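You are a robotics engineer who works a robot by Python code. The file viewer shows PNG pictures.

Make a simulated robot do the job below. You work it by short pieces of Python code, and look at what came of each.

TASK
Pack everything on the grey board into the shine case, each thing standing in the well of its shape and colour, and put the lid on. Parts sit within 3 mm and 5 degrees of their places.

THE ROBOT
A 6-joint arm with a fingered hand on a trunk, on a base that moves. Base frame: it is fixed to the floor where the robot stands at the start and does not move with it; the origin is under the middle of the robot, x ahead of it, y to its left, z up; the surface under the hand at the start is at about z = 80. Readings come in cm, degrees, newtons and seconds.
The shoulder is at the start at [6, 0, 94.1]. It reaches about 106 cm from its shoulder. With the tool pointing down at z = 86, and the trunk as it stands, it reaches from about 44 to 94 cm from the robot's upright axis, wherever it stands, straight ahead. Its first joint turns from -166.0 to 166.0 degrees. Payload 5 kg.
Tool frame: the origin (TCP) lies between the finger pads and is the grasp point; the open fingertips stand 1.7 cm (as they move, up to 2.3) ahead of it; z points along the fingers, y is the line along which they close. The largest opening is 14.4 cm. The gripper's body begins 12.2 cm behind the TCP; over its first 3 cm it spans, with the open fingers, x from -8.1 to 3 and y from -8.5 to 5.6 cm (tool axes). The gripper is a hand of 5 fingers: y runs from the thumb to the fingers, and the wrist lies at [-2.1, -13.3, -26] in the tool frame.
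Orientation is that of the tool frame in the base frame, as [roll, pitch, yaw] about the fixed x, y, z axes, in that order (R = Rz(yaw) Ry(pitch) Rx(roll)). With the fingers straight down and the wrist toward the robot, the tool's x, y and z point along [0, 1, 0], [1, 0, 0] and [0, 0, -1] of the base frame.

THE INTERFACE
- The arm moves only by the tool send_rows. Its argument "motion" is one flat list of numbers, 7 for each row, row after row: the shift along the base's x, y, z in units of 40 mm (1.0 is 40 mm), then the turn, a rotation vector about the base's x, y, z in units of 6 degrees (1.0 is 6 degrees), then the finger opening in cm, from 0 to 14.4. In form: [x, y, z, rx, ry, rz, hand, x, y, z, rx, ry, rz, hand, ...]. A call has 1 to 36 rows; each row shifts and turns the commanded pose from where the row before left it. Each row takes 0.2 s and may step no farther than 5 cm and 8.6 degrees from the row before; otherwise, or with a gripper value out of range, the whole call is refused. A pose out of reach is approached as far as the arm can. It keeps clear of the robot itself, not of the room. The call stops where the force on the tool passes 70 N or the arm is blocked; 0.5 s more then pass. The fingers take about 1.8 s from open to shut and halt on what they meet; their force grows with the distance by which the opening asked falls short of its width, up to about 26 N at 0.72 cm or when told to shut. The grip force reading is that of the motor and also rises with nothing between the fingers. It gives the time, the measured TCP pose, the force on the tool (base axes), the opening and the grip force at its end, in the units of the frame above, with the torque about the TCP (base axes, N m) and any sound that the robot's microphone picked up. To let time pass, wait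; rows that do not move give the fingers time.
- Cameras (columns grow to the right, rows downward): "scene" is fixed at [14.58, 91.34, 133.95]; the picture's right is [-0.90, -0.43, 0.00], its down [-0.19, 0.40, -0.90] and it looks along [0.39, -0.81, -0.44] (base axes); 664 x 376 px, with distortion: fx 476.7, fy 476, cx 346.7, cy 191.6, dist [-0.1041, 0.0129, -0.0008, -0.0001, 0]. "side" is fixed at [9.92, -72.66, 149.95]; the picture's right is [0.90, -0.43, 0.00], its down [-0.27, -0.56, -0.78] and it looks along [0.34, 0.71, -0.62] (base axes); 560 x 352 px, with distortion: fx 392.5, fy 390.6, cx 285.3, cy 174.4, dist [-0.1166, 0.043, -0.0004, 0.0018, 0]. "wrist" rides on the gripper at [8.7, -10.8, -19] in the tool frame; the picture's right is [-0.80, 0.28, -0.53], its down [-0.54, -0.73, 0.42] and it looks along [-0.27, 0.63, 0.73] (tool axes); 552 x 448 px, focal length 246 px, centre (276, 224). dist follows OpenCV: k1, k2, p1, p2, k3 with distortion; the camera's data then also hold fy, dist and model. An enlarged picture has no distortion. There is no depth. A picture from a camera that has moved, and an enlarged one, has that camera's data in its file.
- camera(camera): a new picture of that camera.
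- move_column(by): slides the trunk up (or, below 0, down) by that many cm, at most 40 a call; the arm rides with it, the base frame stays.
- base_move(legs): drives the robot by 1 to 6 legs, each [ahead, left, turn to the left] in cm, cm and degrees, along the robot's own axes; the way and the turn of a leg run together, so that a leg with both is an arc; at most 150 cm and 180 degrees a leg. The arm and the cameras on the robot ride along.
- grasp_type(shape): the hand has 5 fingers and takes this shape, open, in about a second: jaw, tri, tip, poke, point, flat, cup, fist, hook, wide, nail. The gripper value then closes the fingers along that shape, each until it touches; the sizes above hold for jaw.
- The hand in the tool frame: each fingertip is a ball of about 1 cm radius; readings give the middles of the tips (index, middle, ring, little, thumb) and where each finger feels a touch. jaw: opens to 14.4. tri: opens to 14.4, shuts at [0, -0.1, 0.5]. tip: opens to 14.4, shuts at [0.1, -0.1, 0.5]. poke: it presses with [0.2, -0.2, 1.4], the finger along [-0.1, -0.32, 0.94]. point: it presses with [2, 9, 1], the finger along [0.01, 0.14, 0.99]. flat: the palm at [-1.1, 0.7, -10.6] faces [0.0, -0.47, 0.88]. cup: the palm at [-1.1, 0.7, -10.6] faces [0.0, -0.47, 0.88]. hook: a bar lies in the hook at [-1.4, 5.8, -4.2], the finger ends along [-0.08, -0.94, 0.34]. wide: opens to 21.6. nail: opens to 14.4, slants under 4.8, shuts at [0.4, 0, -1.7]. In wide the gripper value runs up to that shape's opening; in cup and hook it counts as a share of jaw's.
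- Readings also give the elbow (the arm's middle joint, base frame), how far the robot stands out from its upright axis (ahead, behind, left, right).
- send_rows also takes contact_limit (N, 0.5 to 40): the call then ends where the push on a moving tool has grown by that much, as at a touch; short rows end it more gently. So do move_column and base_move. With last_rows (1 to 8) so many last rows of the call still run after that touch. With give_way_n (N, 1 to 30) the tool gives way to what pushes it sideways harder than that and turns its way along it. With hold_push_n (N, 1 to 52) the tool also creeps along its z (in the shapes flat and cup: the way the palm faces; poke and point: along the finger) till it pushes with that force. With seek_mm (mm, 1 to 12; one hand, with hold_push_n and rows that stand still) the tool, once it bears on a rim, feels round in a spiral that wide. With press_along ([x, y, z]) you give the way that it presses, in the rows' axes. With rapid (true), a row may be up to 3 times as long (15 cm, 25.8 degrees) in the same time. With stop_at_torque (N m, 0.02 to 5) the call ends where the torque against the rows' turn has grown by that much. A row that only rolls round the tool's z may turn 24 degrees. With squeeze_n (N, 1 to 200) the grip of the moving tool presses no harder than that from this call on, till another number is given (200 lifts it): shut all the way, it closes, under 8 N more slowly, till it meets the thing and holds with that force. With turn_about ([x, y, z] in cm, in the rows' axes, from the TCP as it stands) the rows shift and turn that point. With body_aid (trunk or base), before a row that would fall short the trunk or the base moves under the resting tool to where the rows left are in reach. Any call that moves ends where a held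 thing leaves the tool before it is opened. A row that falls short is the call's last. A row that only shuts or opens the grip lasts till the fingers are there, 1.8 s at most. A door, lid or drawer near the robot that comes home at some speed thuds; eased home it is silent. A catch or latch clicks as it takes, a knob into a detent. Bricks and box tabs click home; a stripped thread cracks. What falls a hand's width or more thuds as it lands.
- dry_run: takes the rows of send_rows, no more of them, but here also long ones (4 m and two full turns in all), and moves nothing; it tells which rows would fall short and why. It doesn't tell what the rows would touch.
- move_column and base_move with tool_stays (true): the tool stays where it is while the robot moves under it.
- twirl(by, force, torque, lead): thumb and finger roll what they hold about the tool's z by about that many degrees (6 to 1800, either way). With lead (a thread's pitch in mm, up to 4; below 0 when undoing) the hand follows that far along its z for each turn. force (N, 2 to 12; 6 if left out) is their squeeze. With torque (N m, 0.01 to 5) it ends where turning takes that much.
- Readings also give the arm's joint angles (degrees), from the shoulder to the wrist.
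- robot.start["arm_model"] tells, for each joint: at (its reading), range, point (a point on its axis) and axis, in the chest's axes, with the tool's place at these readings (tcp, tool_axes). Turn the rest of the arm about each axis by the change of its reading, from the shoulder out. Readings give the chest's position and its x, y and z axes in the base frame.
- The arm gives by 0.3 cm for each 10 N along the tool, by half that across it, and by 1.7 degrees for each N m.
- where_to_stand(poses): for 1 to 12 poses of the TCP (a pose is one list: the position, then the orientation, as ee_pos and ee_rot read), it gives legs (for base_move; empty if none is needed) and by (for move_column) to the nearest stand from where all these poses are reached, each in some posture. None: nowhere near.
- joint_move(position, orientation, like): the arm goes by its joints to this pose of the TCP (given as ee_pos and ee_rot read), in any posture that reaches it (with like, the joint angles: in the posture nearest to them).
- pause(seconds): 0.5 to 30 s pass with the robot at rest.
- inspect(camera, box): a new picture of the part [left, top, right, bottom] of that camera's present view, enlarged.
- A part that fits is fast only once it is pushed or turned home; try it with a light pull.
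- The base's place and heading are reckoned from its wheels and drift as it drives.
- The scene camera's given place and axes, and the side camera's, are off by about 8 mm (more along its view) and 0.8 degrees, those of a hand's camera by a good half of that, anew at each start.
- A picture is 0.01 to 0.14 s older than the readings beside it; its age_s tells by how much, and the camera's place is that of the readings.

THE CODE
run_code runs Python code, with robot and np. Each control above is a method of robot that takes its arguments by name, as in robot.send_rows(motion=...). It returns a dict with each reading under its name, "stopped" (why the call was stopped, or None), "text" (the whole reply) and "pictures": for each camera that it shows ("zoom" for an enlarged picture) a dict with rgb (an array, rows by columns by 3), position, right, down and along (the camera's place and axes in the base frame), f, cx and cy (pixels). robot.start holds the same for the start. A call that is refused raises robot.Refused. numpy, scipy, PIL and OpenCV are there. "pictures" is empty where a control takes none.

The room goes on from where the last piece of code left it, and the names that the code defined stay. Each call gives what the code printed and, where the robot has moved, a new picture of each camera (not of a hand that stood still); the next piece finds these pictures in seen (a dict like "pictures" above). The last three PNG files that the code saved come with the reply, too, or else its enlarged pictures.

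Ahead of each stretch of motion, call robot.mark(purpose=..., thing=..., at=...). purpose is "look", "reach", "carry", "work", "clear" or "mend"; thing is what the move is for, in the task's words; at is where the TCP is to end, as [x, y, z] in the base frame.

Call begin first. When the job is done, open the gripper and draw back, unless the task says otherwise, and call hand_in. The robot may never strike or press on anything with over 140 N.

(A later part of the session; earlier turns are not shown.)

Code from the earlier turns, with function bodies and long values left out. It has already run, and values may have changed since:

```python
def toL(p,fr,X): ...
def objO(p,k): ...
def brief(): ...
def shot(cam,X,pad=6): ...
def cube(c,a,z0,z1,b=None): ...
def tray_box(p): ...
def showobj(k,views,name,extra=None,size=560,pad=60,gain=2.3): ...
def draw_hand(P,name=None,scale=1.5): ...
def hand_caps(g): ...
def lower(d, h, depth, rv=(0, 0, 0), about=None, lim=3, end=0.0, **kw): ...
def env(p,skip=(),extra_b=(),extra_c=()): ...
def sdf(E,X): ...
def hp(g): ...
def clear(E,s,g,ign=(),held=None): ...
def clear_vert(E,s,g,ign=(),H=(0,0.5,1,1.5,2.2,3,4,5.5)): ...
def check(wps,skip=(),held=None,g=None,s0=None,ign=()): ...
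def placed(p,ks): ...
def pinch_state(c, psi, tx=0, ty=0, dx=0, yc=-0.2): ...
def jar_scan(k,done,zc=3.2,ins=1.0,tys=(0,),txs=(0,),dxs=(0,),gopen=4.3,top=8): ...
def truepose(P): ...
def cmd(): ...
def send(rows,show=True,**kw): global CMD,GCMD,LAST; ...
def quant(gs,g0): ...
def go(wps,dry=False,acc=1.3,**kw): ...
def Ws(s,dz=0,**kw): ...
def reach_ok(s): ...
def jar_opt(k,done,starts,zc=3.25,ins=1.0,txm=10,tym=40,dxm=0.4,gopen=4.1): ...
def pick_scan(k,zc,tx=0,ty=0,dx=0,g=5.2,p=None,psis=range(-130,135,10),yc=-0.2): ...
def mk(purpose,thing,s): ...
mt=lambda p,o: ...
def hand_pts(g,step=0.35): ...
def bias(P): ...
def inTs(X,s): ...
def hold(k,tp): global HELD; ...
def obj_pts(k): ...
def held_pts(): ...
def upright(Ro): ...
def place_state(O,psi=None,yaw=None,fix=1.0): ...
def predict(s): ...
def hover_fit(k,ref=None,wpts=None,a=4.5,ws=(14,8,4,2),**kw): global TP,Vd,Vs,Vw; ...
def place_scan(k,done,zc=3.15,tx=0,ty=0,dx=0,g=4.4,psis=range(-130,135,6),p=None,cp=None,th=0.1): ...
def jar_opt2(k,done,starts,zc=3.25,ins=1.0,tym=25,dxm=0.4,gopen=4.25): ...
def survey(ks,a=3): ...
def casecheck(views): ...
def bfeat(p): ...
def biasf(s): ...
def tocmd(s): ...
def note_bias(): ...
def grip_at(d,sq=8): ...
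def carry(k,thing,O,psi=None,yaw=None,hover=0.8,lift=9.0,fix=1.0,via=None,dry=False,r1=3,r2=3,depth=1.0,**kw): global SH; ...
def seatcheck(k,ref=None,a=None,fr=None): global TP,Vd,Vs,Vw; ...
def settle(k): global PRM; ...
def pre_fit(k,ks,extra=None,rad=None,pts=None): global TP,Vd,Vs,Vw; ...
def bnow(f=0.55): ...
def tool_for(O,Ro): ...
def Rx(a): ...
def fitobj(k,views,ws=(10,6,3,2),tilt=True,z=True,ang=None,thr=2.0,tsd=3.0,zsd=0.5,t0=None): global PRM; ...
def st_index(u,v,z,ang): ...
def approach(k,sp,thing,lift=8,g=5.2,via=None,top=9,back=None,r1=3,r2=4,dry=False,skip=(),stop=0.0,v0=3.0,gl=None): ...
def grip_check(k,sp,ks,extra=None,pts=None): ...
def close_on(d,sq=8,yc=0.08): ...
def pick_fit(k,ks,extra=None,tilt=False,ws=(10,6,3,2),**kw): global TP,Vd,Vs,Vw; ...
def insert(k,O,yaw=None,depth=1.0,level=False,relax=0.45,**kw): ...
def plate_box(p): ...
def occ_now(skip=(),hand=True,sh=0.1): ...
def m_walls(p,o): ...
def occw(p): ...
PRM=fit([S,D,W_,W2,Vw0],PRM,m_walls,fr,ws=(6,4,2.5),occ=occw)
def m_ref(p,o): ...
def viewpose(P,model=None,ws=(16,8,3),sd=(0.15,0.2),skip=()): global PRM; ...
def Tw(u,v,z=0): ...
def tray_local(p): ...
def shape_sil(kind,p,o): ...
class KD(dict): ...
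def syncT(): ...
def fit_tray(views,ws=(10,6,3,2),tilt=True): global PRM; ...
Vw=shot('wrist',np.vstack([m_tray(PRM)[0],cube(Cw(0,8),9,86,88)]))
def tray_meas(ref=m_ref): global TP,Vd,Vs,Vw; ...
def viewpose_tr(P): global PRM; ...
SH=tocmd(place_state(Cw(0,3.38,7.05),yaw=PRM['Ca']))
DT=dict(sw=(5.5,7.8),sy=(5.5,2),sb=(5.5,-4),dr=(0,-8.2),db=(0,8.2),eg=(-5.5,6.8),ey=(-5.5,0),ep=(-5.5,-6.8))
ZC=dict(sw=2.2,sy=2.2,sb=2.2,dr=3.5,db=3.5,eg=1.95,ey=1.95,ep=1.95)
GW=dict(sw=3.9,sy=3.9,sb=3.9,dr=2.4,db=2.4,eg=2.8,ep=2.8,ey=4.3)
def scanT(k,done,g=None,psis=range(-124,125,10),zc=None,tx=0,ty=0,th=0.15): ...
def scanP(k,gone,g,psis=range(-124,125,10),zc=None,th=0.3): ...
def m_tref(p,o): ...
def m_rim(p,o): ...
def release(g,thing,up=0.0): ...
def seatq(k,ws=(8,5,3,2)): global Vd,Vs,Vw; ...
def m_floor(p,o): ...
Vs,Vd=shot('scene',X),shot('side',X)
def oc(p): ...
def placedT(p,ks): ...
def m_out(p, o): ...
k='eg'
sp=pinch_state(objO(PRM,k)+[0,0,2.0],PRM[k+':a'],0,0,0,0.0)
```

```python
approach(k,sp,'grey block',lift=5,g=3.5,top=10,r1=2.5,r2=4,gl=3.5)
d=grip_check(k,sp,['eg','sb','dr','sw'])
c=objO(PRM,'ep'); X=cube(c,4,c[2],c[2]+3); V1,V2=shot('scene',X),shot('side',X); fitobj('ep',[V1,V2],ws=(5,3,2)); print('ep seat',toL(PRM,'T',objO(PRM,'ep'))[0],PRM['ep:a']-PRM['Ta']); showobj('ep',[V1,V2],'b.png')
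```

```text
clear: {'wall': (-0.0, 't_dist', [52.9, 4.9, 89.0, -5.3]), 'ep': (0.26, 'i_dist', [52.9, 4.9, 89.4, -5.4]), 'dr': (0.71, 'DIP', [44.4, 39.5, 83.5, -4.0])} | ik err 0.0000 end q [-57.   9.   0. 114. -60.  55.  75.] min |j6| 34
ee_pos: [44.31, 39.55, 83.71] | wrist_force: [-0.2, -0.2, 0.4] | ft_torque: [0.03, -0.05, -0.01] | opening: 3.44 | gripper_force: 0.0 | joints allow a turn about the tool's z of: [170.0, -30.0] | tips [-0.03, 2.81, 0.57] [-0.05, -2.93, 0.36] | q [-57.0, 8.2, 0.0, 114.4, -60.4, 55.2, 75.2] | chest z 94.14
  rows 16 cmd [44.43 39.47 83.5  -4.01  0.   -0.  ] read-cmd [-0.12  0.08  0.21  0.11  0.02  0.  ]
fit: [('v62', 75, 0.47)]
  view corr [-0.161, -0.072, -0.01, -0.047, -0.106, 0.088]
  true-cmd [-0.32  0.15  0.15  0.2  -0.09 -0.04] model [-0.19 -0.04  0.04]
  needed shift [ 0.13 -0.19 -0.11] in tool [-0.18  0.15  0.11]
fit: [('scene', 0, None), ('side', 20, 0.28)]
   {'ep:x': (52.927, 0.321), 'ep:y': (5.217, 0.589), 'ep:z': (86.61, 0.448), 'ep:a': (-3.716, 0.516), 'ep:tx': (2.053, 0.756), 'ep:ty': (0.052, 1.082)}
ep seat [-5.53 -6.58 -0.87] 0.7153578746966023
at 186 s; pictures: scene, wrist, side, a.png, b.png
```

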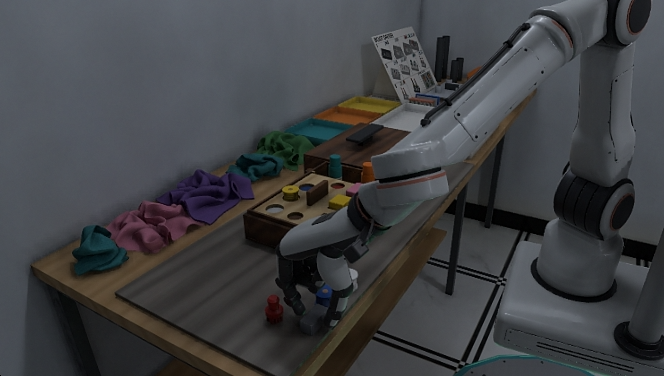

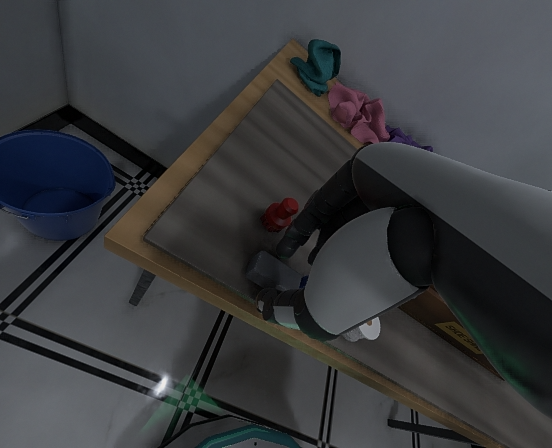

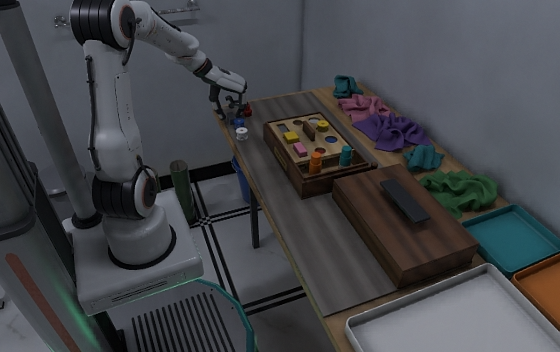

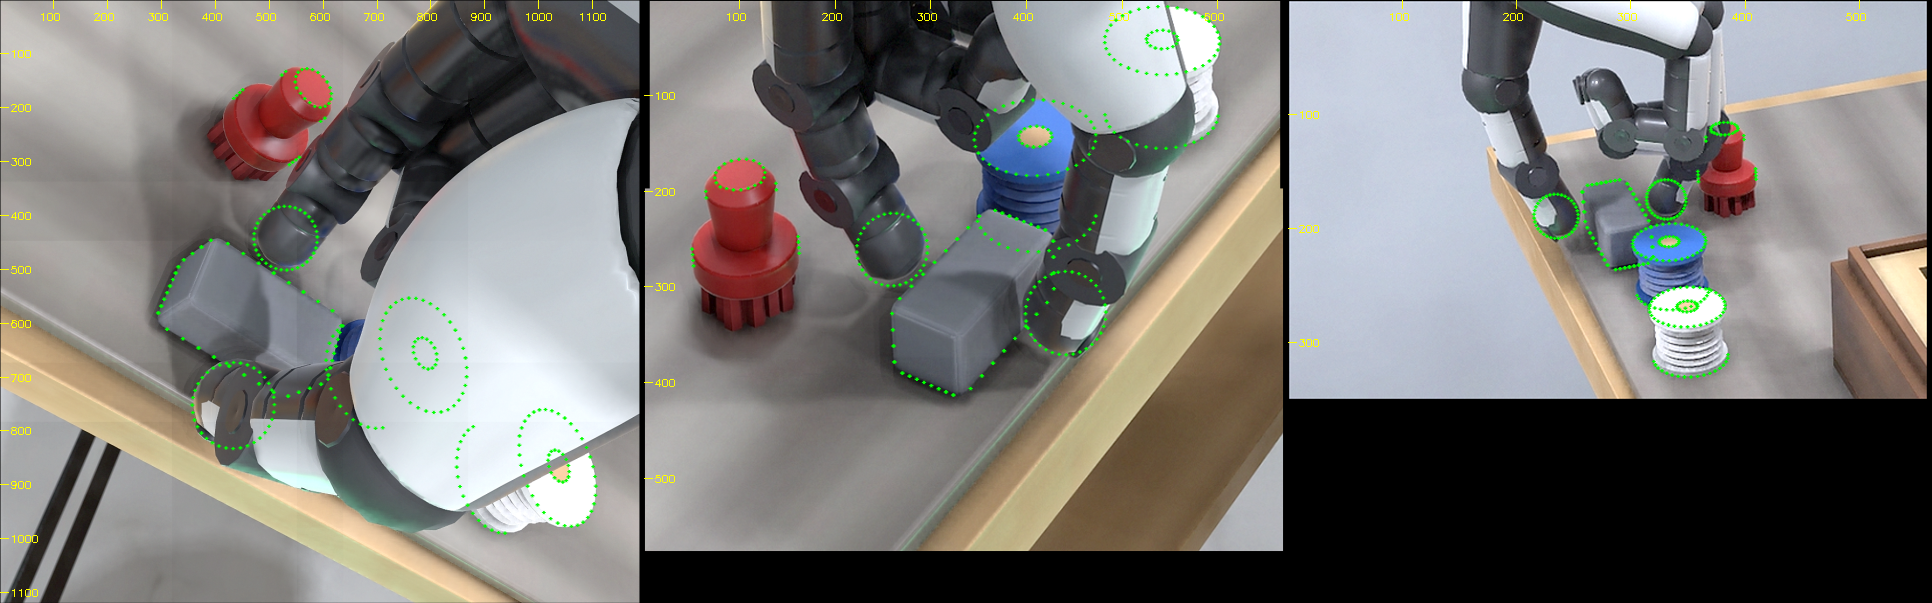

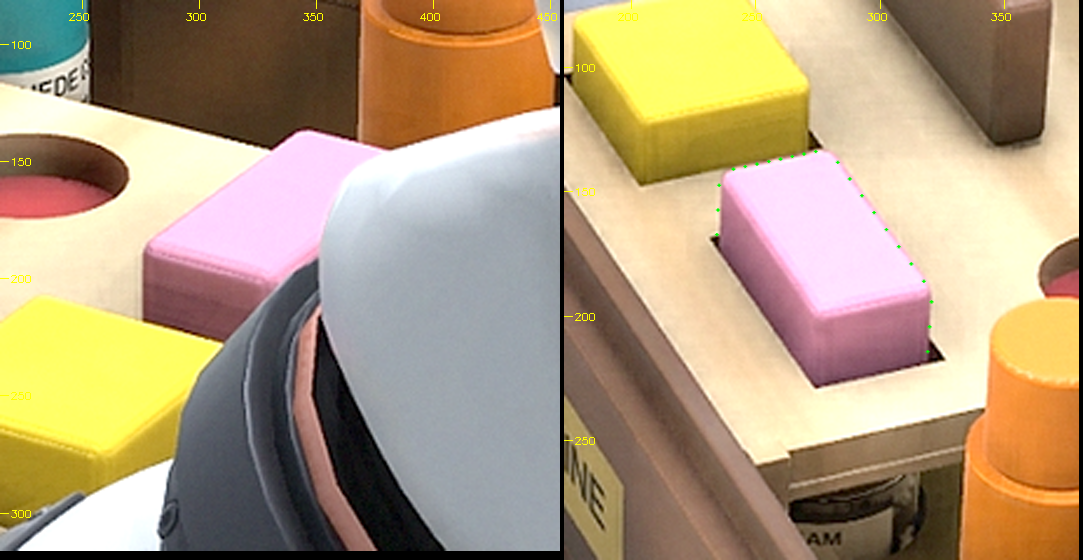

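```python
PRM.update({'ep:x':52.911,'ep:y':5.102,'ep:z':86.70,'ep:a':-5.0,'ep:tx':0.,'ep:ty':0.})
close_on(d*[1,1,0.6],sq=6,yc=0.0)
pick_fit('eg',['sb','dr','sw'],tilt=True,tsd=1.0)
carry('eg','grey block',Tw(*DT['eg']),yaw=PRM['Ta'],hover=0.6,lift=10,fix=0,r1=3,r2=3,depth=0.8,dry=True); print(SH)
```

```text
ee_pos: [44.57, 39.44, 83.56] | wrist_force: [0.6, -0.2, 0.3] | ft_torque: [0.0, 0.0, -0.01] | opening: 1.99 | gripper_force: 5.5 | touch: [[0.03, 1.23, 0.62], -, -, -, [0.05, -1.24, 0.39]] | joints allow a turn about the tool's z of: [170.0, -30.0] | tips [0.0, 1.91, 0.57] [0.08, -2.11, 0.33] | q [-56.7, 8.2, 0.0, 114.6, -60.4, 54.9, 75.2] | chest z 94.14
fit: [('v63', 59, 0.45)]
  view corr [-0.221, -0.035, 0.017, 0.118, 0.036, 0.175]
  true-cmd [-0.3   0.15  0.14  0.23  0.07  0.06] model [-0.21 -0.01  0.06]
fit: [('scene', 30, 1.33), ('side', 26, 0.3)]
   {'eg:x': (44.347, 0.005), 'eg:y': (39.39, 0.007), 'eg:a': (-3.857, 0.192)}
fit: [('v63', 26, 0.2), ('scene', 17, 0.73), ('side', 18, 0.26)]
   {'eg:x': (44.318, 0.008), 'eg:y': (39.418, 0.004), 'eg:a': (-3.743, 0.159), 'eg:tx': (-0.149, 0.225), 'eg:ty': (0.622, 0.336)}
  moved [ 0.07 -0.    0.  ] yaw 0.27
  foot in tool [-0.    0.05  2.49]
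  clear: {'board': (1.05, 'i_dist', [44.6, 39.4, 83.6, -4.0]), 'sb': (1.03, 'held', [44.6, 39.4, 86.4, -4.0]), 'wall': (1.61, 't_dist', [54.0, 18.6, 90.5, -4.5])} | ik err 0.0000 end q [-27.  -7.   0. 121. -42.  43.  40.] min |j6| 43
11 rows; every row is in reach
[53.99 18.56 90.54 -4.47  0.07  0.06]
at 188 s; pictures: scene, wrist, side, b.png
```

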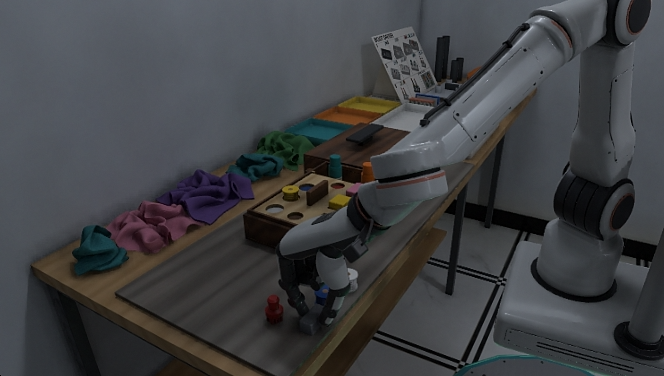

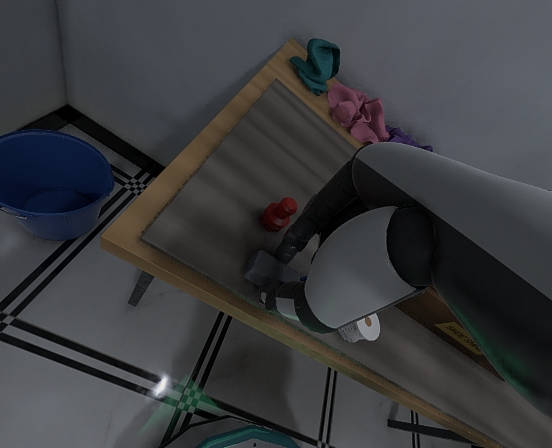

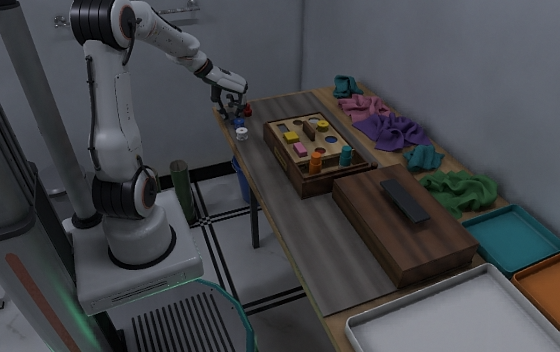

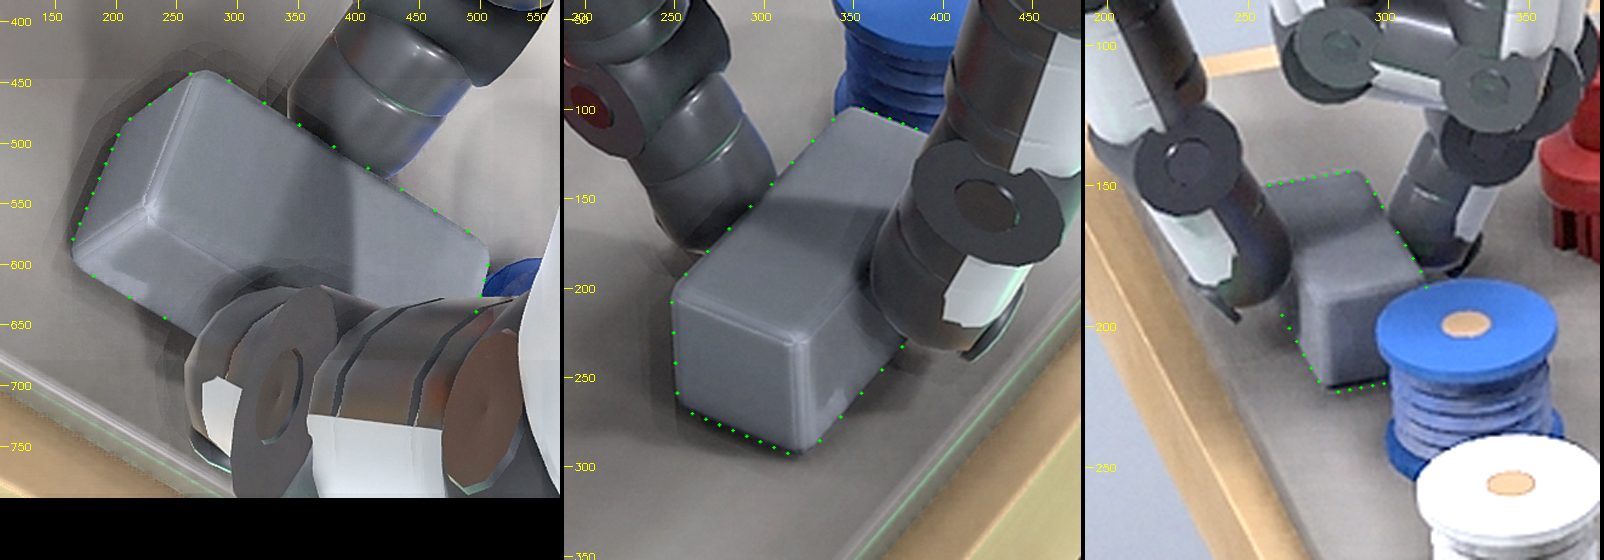

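```python
carry('eg','grey block',Tw(*DT['eg']),yaw=PRM['Ta'],hover=0.6,lift=10,fix=0,r1=3,r2=3,depth=0.8)
hover_fit('eg',m_tref); print('tray frame',toL(PRM,'T',objO(PRM,'eg'))[0],DT['eg'],'yaw',PRM['eg:a']-PRM['Ta'])
```

```text
clear: {'board': (1.05, 'i_dist', [44.6, 39.4, 83.6, -4.0]), 'sb': (1.03, 'held', [44.6, 39.4, 86.4, -4.0]), 'wall': (1.61, 't_dist', [54.0, 18.6, 90.5, -4.5])} | ik err 0.0000 end q [-27.  -7.   0. 121. -42.  43.  40.] min |j6| 43
ee_pos: [53.99, 18.75, 90.69] | wrist_force: [0.8, -0.1, 0.0] | ft_torque: [0.0, 0.0, -0.01] | opening: 2.01 | gripper_force: 6.3 | touch: [[0.07, 1.16, 0.57], -, -, -, [-0.07, -1.26, 0.36]] | joints allow a turn about the tool's z of: [200.0, -20.0] | tips [0.0, 1.91, 0.57] [0.08, -2.11, 0.33] | q [-26.9, -7.3, 0.0, 120.9, -41.9, 43.7, 39.3] | chest z 94.14
  rows 11 cmd [53.99 18.56 90.54 -4.47  0.07  0.06] read-cmd [ 0.    0.19  0.15  0.31  0.12 -0.15]
fit: [('v64', 232, 0.55)]
  view corr [-0.005, 0.07, 0.099, 0.129, 0.114, -0.074]
  true [53.69 18.76 90.79 -4.23  0.31  0.03] true-cmd [-0.3   0.2   0.25  0.23  0.24 -0.03]
fit: [('v64', 25, 0.35), ('scene', 23, 0.37), ('side', 24, 0.21)]
   {'eg:x': (53.764, 0.012), 'eg:y': (18.751, 0.005), 'eg:z': (88.235, 0.007), 'eg:a': (-3.792, 0.151), 'eg:tx': (0.014, 0.181), 'eg:ty': (0.587, 0.42)}
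  vs predicted [ 0.04 -0.01 -0.07] case frame [-5.78 10.32  5.54]
tray frame [-5.74  6.98  0.75] (-5.5, 6.8) yaw 0.6392812805991994
at 190 s; pictures: scene, wrist, side, a.png
```

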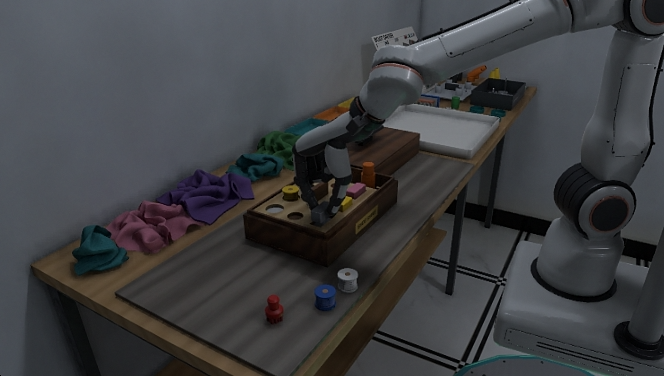

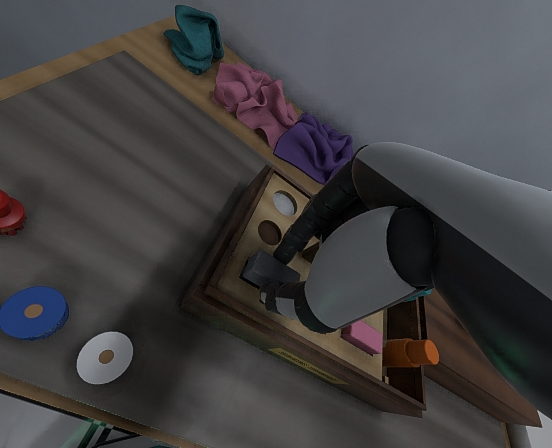

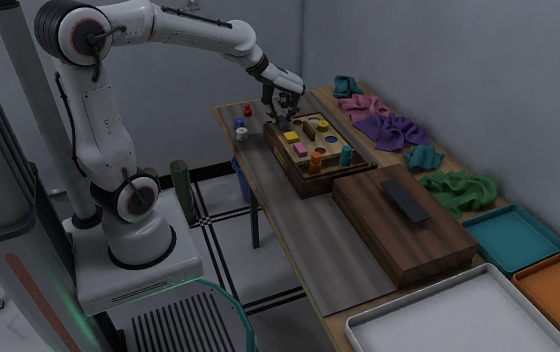

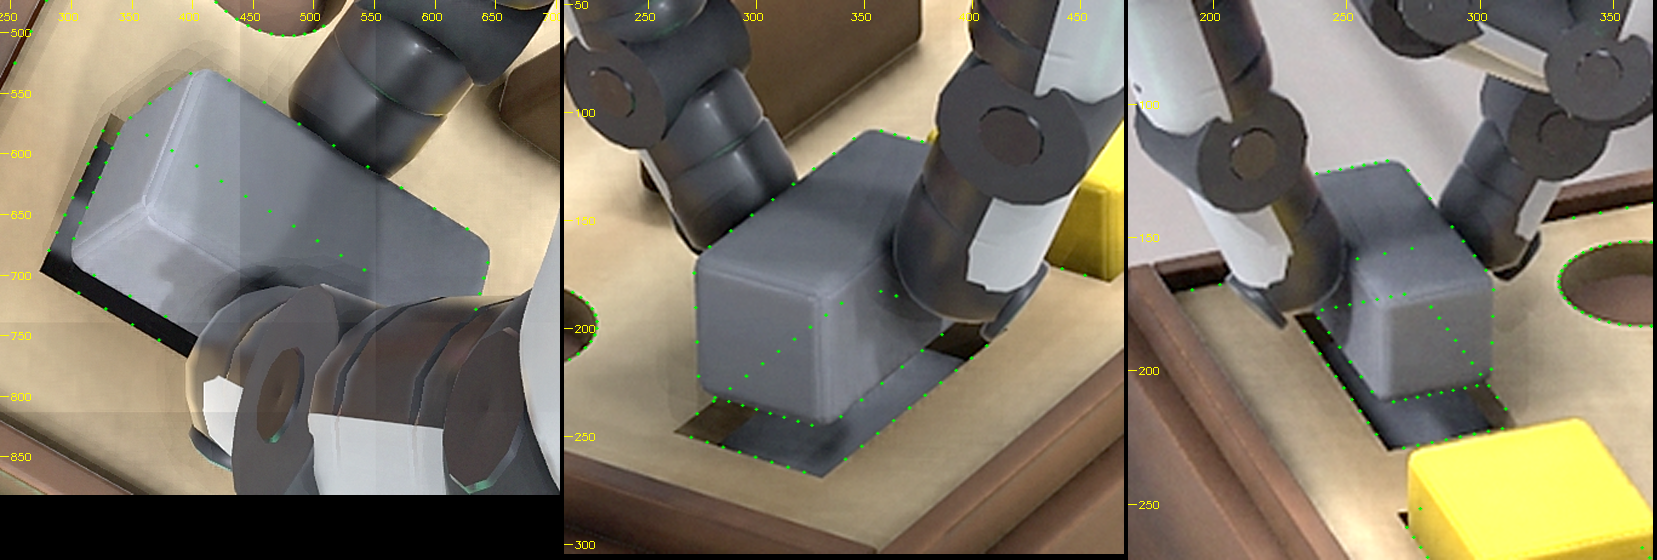

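```python
insert('eg',Tw(*DT['eg']),yaw=PRM['Ta'],depth=0.8,relax=0.1,end=0.0,lim=2.5)
seatcheck('eg',m_tref,fr='T'); print('yaw',PRM['eg:a']-PRM['Ta'])
```

```text
correction [ 0.2  -0.17] [ 0.    0.   -0.64]
ee_pos: [54.1, 18.41, 89.13] | wrist_force: [-0.1, -0.3, 0.1] | ft_torque: [-0.01, -0.04, 0.01] | opening: 2.01 | gripper_force: 5.5 | touch: [[0.08, 1.21, 0.65], -, -, -, [-0.04, -1.18, 0.44]] | joints allow a turn about the tool's z of: [200.0, -10.0] | tips [0.0, 1.91, 0.57] [0.08, -2.11, 0.33] | q [-26.7, -6.0, 0.0, 121.9, -43.2, 41.7, 42.3] | chest z 94.13
  moved [ 0.11 -0.34 -1.56 -0.48  0.04 -0.17] foot at -0.81
fit: [('v65', 208, 0.34)]
  view corr [-0.018, -0.003, 0.01, 0.06, -0.09, -0.024]
  true-cmd [-0.14  0.18  0.21  0.44  0.07 -0.26]
fit: [('v65', 8, 0.26), ('scene', 12, 0.98), ('side', 16, 0.16)]
   {'eg:x': (53.946, 0.029), 'eg:y': (18.752, 0.015), 'eg:z': (86.904, 0.009), 'eg:a': (-1.879, 0.321), 'eg:tx': (3.421, 0.459), 'eg:ty': (1.396, 1.047)}
  seat [-5.55  6.99 -0.58]
yaw 2.5519902830822327
at 193 s; pictures: scene, wrist, side, a.png
```

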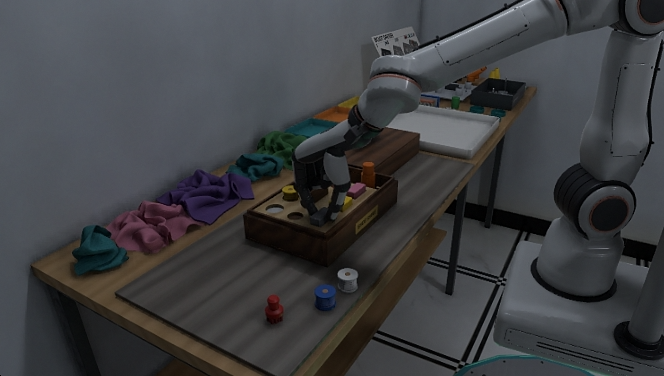

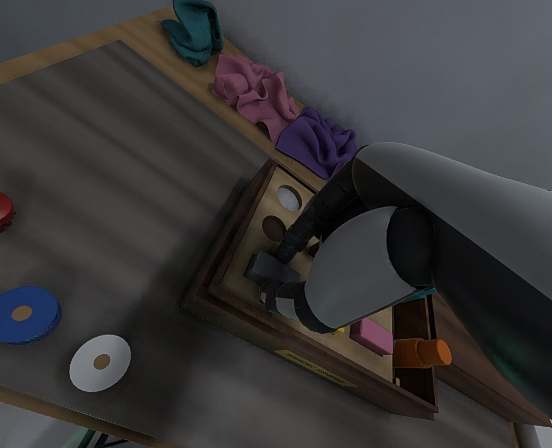

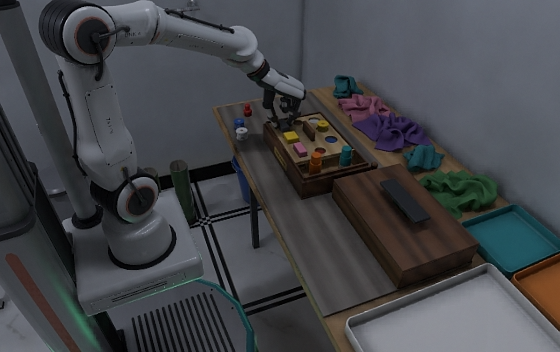

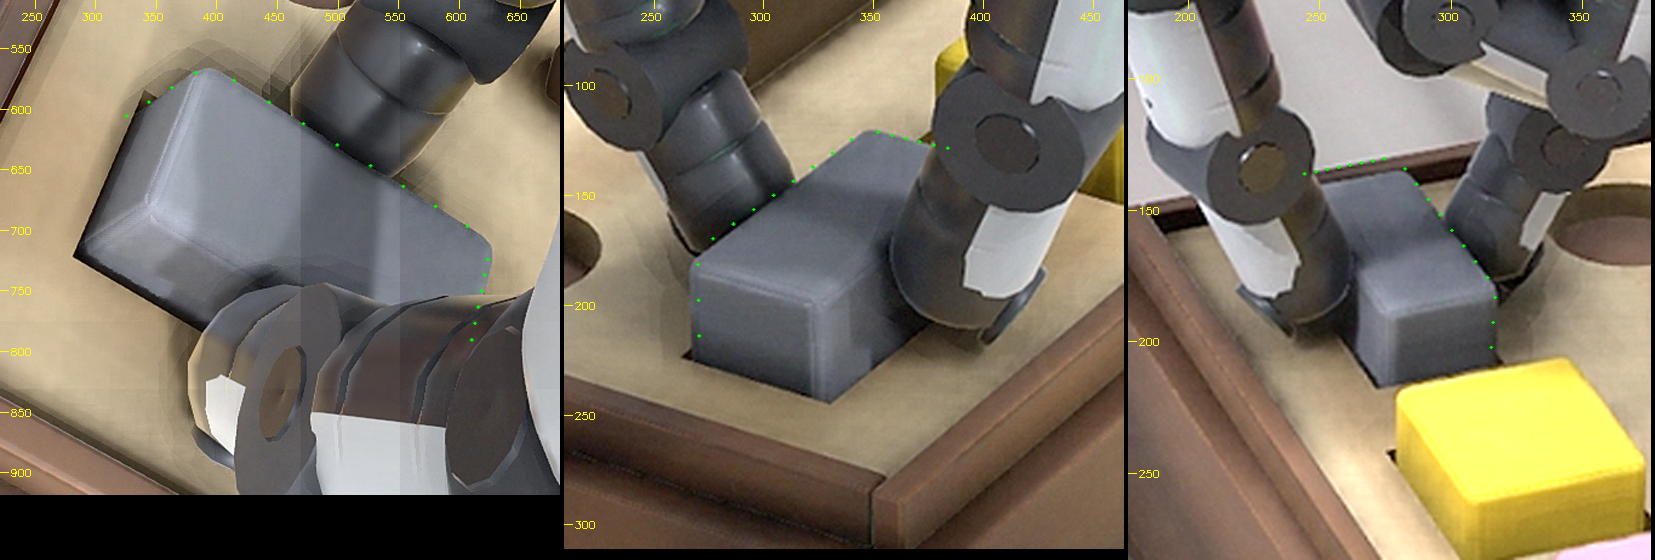

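```python
X=Tw(*DT['eg'],-0.78); PRM.update({'eg:x':X[0],'eg:y':X[1],'eg:z':X[2],'eg:a':PRM['Ta'],'eg:tx':0.,'eg:ty':0.})
fitobj('eg',[Vw,Vs,Vd],ws=(3,2),tsd=1.0); t=toL(PRM,'T',objO(PRM,'eg'))[0]; print(t,PRM['eg:a']-PRM['Ta'])
if t[2]<-0.68:
    release(2.95,'grey block',0.05); brief(); seatq('eg',ws=(3,2)); PRM['eg:tx']=PRM['eg:ty']=0.
ZC.update(sw=2.2,sb=2.2)
def scanT(k,done,g=None,psis=range(-124,125,10),zc=None,tx=0,ty=0,th=0.15):
    p=placedT(PRM,done); E=env(p,skip=[k]); cp=Tw(*DT[k],-0.8+(zc or ZC[k])); out=[]
    for psi in psis:
        s=pinch_state(cp,psi,tx,ty,0,0.0); c=clear_vert(E,s,g or GW[k],ign=('tray',))
        if c[0]>th: out.append('%d:%.2f%s'%(psi,c[0],'('+c[1]+'/'+c[2]+')'))
    print(k,'|',done,'\n   ',' '.join(out))
scanT('sb',[],g=4.1,psis=range(-4,70,5)); scanT('sw',[],g=4.1,psis=range(-54,70,5)); scanP('sb',[],4.7,psis=range(-34,80,5)); scanP('sw',[],4.7,psis=range(-54,80,5)); scanP('sw',['sb'],4.7,psis=range(-54,80,5))
```

```text
fit: [('v65', 9, 0.13), ('scene', 8, 1.35), ('side', 15, 1.0)]
   {'eg:x': (53.985, 0.024), 'eg:y': (18.587, 0.007), 'eg:z': (86.727, 0.009), 'eg:a': (-4.749, 0.238), 'eg:tx': (0.209, 0.23), 'eg:ty': (0.037, 0.748)}
[-5.5   6.83 -0.76] -0.317506743583591
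ee_pos: [54.13, 18.51, 89.19] | wrist_force: [0.0, 0.1, 1.7] | ft_torque: [0.01, 0.0, 0.0] | opening: 2.9 | gripper_force: 0.0 | joints allow a turn about the tool's z of: [200.0, -10.0] | tips [0.01, 2.55, 0.66] [0.0, -2.59, 0.42] | q [-26.6, -6.1, 0.0, 122.0, -43.1, 41.7, 42.1] | chest z 94.14
fit: [('v66', 186, 0.43)]
  view corr [-0.138, 0.053, 0.058, 0.226, 0.123, -0.087]
fit: [('v66', 14, 0.07), ('scene', 17, 0.2), ('side', 17, 0.15)]
   {'eg:x': (54.053, 0.015), 'eg:y': (18.554, 0.006), 'eg:z': (86.695, 0.006), 'eg:a': (-4.342, 0.204), 'eg:tx': (0.657, 0.244), 'eg:ty': (0.709, 0.522)}
  seat [-5.43  6.8  -0.79] target (-5.5, 6.8) yaw 0.09
sb | [] 
    6:0.19(fin/IP) 11:0.29(wall/i_dist) 16:0.34(wall/i_dist) 21:0.41(wall/i_dist) 26:0.50(wall/i_dist) 31:0.60(wall/i_dist) 36:0.73(wall/i_dist) 41:0.87(wall/i_dist) 46:1.04(wall/i_dist) 51:0.73(sy/DIP) 56:0.49(sy/DIP) 61:0.37(sy/DIP) 66:0.25(sy/i_dist)
sw | [] 
    -54:0.40(wall/t_dist) -49:0.54(wall/t_dist) -44:0.69(wall/t_dist) -39:0.58(wall/i_dist) -34:0.47(wall/i_dist) -29:0.39(wall/i_dist) -24:0.32(wall/i_dist) -19:0.28(wall/i_dist) -14:0.24(wall/i_dist) -9:0.23(wall/i_dist) -4:0.22(wall/i_dist) 1:0.23(wall/i_dist) 6:0.25(wall/i_dist) 11:0.28(wall/i_dist) 16:0.33(wall/i_dist) 21:0.40(wall/i_dist) 26:0.49(wall/i_dist) 31:0.59(wall/i_dist) 36:0.72(wall/i_dist) 41:0.74(wall/i_dist) 46:0.60(wall/i_dist) 51:0.48(wall/i_dist) 56:0.38(wall/i_dist)
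pick sb | [] 
    -34:3.06(sw) -29:3.34(sw) -24:3.61(sw) -19:3.87(sw) -14:4.13(sw) -9:4.12(sw) -4:3.84(sw) 1:3.54(sw) 6:3.24(sw) 11:2.94(sw) 16:2.63(sw) 21:2.31(sw) 26:1.99(sw) 31:1.66(sw) 36:1.33(sw) 41:1.00(sw) 46:0.68(sw) 51:0.38(sw)
pick sw | [] 
    -54:1.64(wall) -49:1.40(wall) -44:1.30(wall) -39:1.22(wall) -34:1.14(wall) -29:1.18(wall) -24:1.32(wall) -19:1.41(wall) -14:1.64(wall) -9:1.58(wall) -4:1.55(wall) 1:1.69(wall) 6:1.77(wall) 11:1.52(wall) 16:1.48(wall) 21:1.42(wall) 26:1.53(wall) 31:1.47(wall) 36:1.30(sb) 41:0.93(sb) 46:0.61(sb) 51:0.40(sb)
pick sw | ['sb'] 
    -54:1.64(wall) -49:1.40(wall) -44:1.30(wall) -39:1.22(wall) -34:1.14(wall) -29:1.18(wall) -24:1.32(wall) -19:1.41(wall) -14:1.64(wall) -9:1.58(wall) -4:1.55(wall) 1:1.69(wall) 6:1.77(wall) 11:1.52(wall) 16:1.48(wall) 21:1.42(wall) 26:1.53(wall) 31:1.47(wall) 36:1.32(wall) 41:1.34(wall) 46:1.49(wall) 51:1.80(wall) 56:2.09(wall) 61:2.22(wall) 66:2.24(wall) 71:2.31(wall) 76:2.53(wall)
at 194 s; pictures: scene, wrist, side, a.png
```

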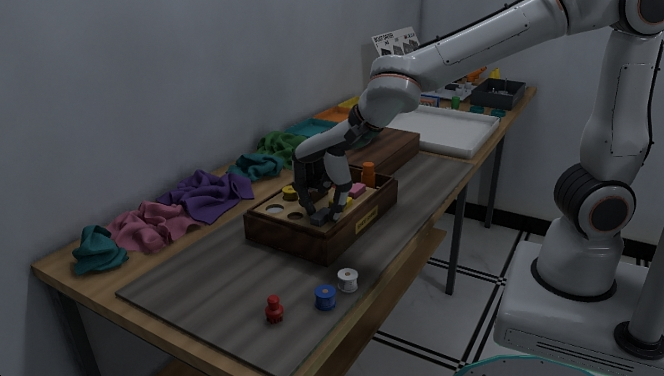

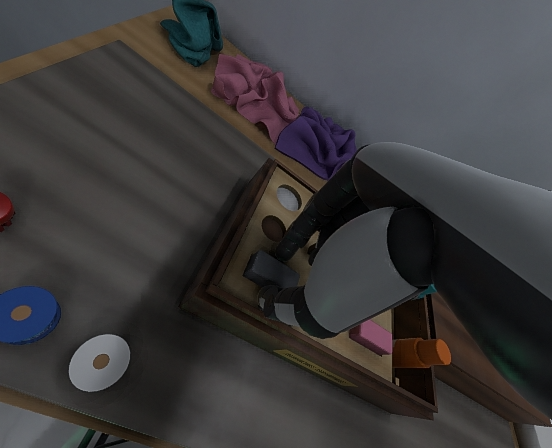

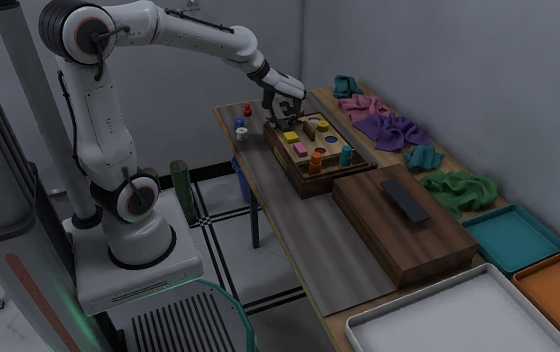

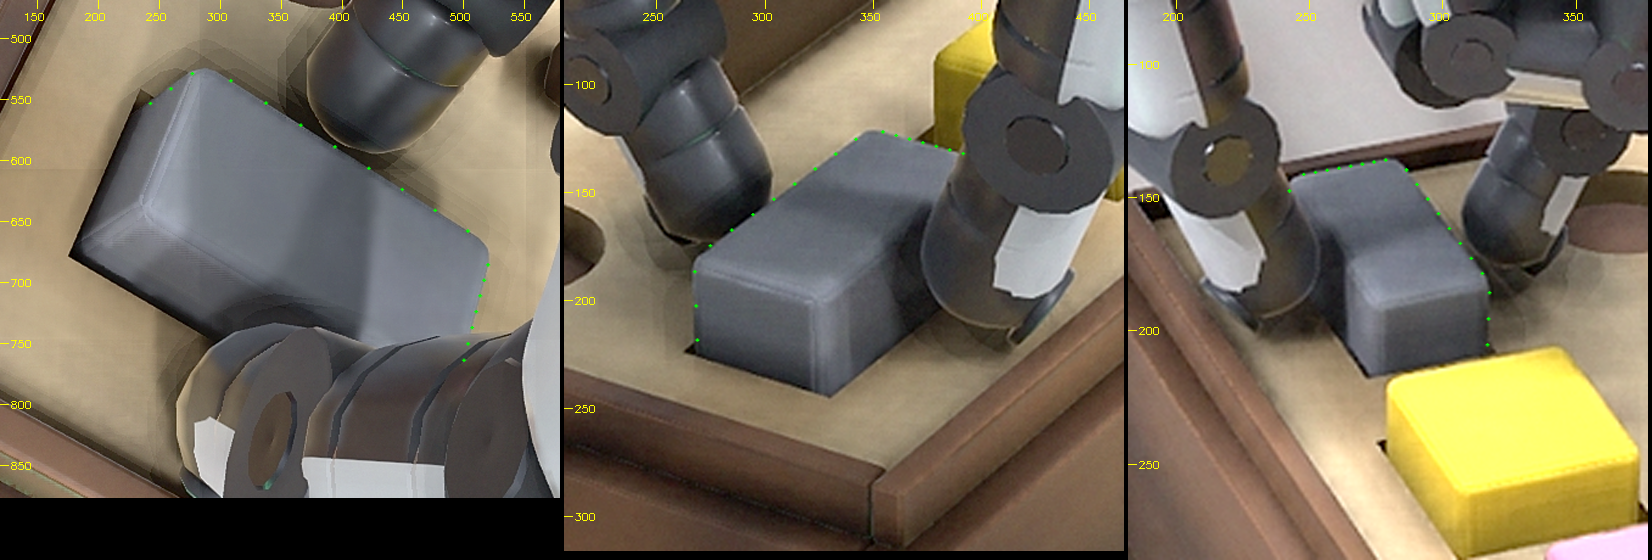

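```python
k='sb'; sp=pinch_state(objO(PRM,k)+[0,0,2.1],24,0,0,0,0.0); print(sp,reach_ok(sp))
approach(k,sp,'blue spool',lift=5,g=4.7,top=10,r1=2.5,r2=4,gl=3.5)
d=grip_check(k,sp,['sb','dr','sw'],extra=m_out)
```

```text
[45.17 34.05 83.64 24.    0.    0.  ] (True, array([-44.,  -2.,   0., 127., -38.,  27.,  38.]), 0.17)
  clear: {'wall': (0.28, 't_dist', [54.1, 18.5, 89.2, -4.7]), 'eg': (0.35, 'i_dist', [54.1, 18.5, 89.6, -4.7]), 'sw': (2.12, 't_dist', [45.3, 34.1, 84.8, 24.0]), 'board': (1.07, 'i_dist', [45.3, 34.1, 83.6, 24.0])} | ik err 0.0000 end q [-43.  -2.   0. 127. -38.  27.  38.] min |j6| 27
ee_pos: [45.21, 34.22, 83.96] | wrist_force: [-0.6, -0.6, 1.4] | ft_torque: [0.01, 0.04, -0.02] | opening: 4.42 | gripper_force: 0.0 | joints allow a turn about the tool's z of: [200.0, 0.0] | tips [-0.07, 3.31, 0.55] [0.02, -3.51, 0.38] | q [-43.7, -2.3, 0.0, 126.3, -37.3, 27.2, 37.2] | chest z 94.14
  rows 12 cmd [45.34 34.06 83.59 24.    0.    0.  ] read-cmd [-0.13  0.16  0.37  0.14  0.08 -0.08]
fit: [('v67', 113, 0.39)]
  view corr [-0.285, 0.054, -0.043, 0.05, 0.206, -0.023]
  true-cmd [-0.27  0.19  0.21  0.12  0.25  0.05] model [-0.18 -0.01  0.05]
  needed shift [ 0.09 -0.2  -0.15] in tool [-0.22  0.    0.15]
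at 197 s; pictures: scene, wrist, side, a.png
```

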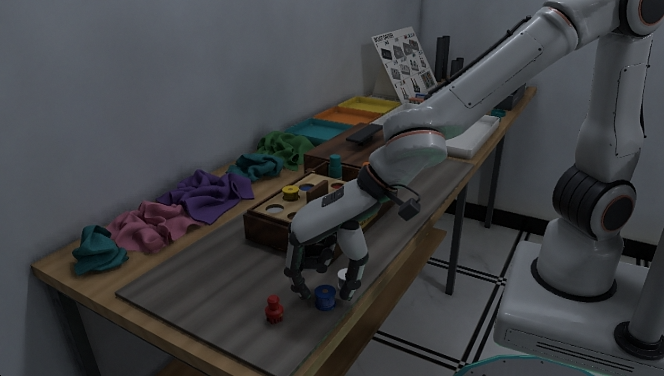

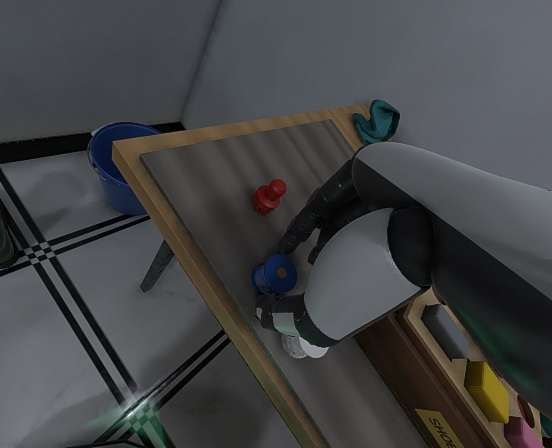

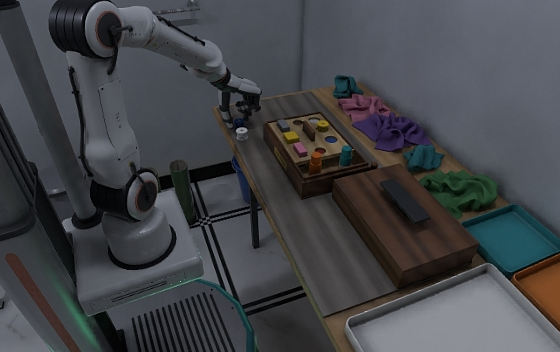

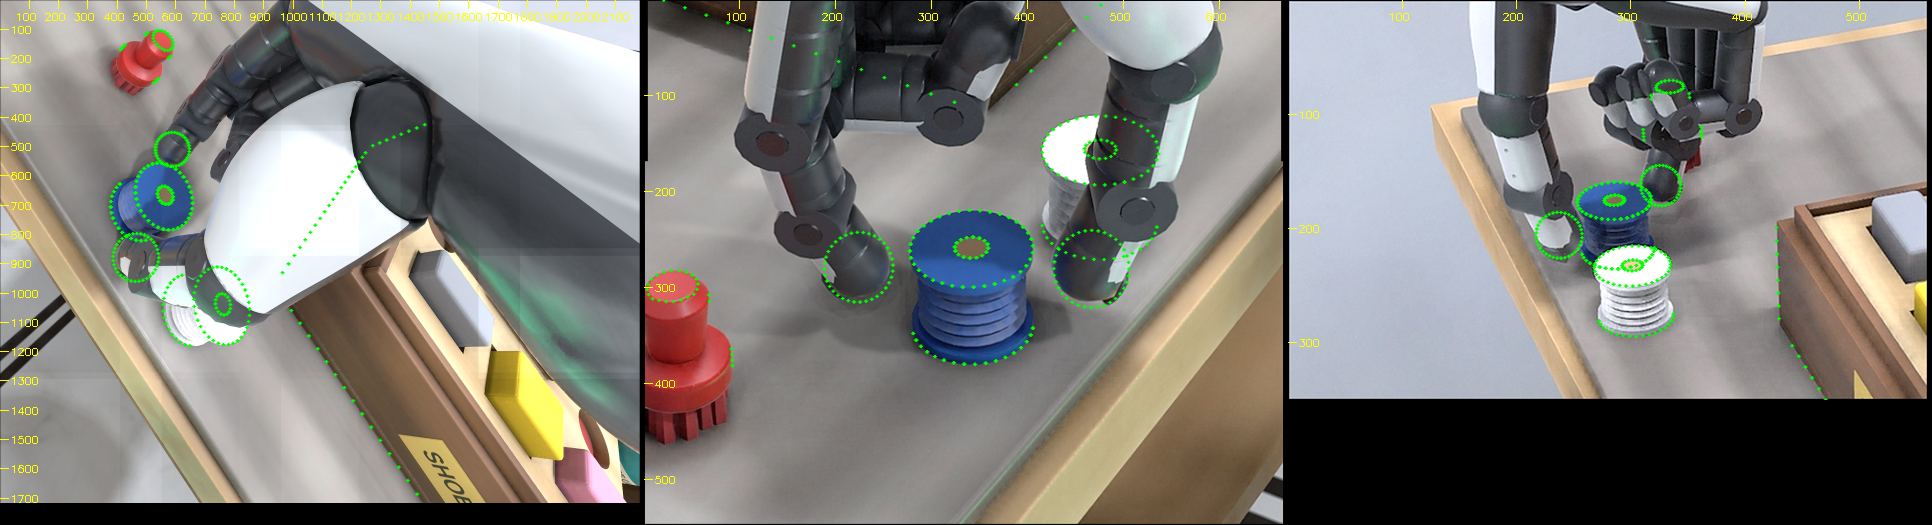

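```python
close_on(d*[1,1,0.6],sq=6,yc=0.0)
pick_fit('sb',['dr','sw','eg'],extra=m_out,tilt=True,tsd=1.0)
carry('sb','blue spool',Tw(*DT['sb']),psi=43,hover=0.6,lift=12,fix=0,r1=4,r2=3,depth=0.8,dry=True); print(SH)
```

```text
ee_pos: [45.34, 33.93, 83.71] | wrist_force: [-0.1, -0.5, -0.3] | ft_torque: [-0.03, 0.01, 0.0] | opening: 3.07 | gripper_force: 6.0 | touch: [[-0.08, 1.74, 0.65], -, -, -, [0.09, -1.92, 0.41]] | joints allow a turn about the tool's z of: [200.0, 0.0] | tips [0.04, 2.48, 0.61] [-0.04, -2.82, 0.4] | q [-43.5, -2.4, 0.0, 126.5, -37.1, 26.9, 37.0] | chest z 94.14
fit: [('v68', 79, 0.32)]
  view corr [-0.151, -0.029, -0.043, -0.172, 0.095, -0.239]
  true-cmd [-0.29  0.19  0.22 -0.09  0.28 -0.14] model [-0.19  0.01  0.07]
fit: [('scene', 62, 0.31), ('side', 45, 0.99)]
   {'sb:x': (45.081, 0.003), 'sb:y': (34.008, 0.004)}
fit: [('v68', 54, 0.25), ('scene', 52, 0.7), ('side', 42, 0.71)]
   {'sb:x': (45.08, 0.004), 'sb:y': (34.028, 0.005), 'sb:tx': (-0.17, 0.115), 'sb:ty': (0.161, 0.11)}
  moved [-0.09 -0.02  0.  ] yaw 0
  foot in tool [ 0.02 -0.06  2.62]
  clear: {'board': (1.19, 'i_dist', [45.3, 33.9, 83.7, 24.2]), 'sw': (2.09, 't_dist', [45.3, 33.9, 84.9, 24.1]), 'fin': (1.93, 'held', [59.9, 13.0, 95.5, 38.7]), 'sy': (2.47, 'held', [64.1, 7.0, 92.3, 43.0]), 'wall': (1.89, 'held', [64.1, 7.0, 91.0, 43.0]), 'tray': (1.78, 'i_dist', [64.1, 7.0, 90.7, 43.0])} | ik err 0.0000 end q [  4.  11.   0. 101.  21.  56. -82.] min |j6| 27
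15 rows; every row is in reach
[64.12  6.96 90.7  43.    0.28 -0.14]
at 199 s; pictures: scene, wrist, side, b.png
```

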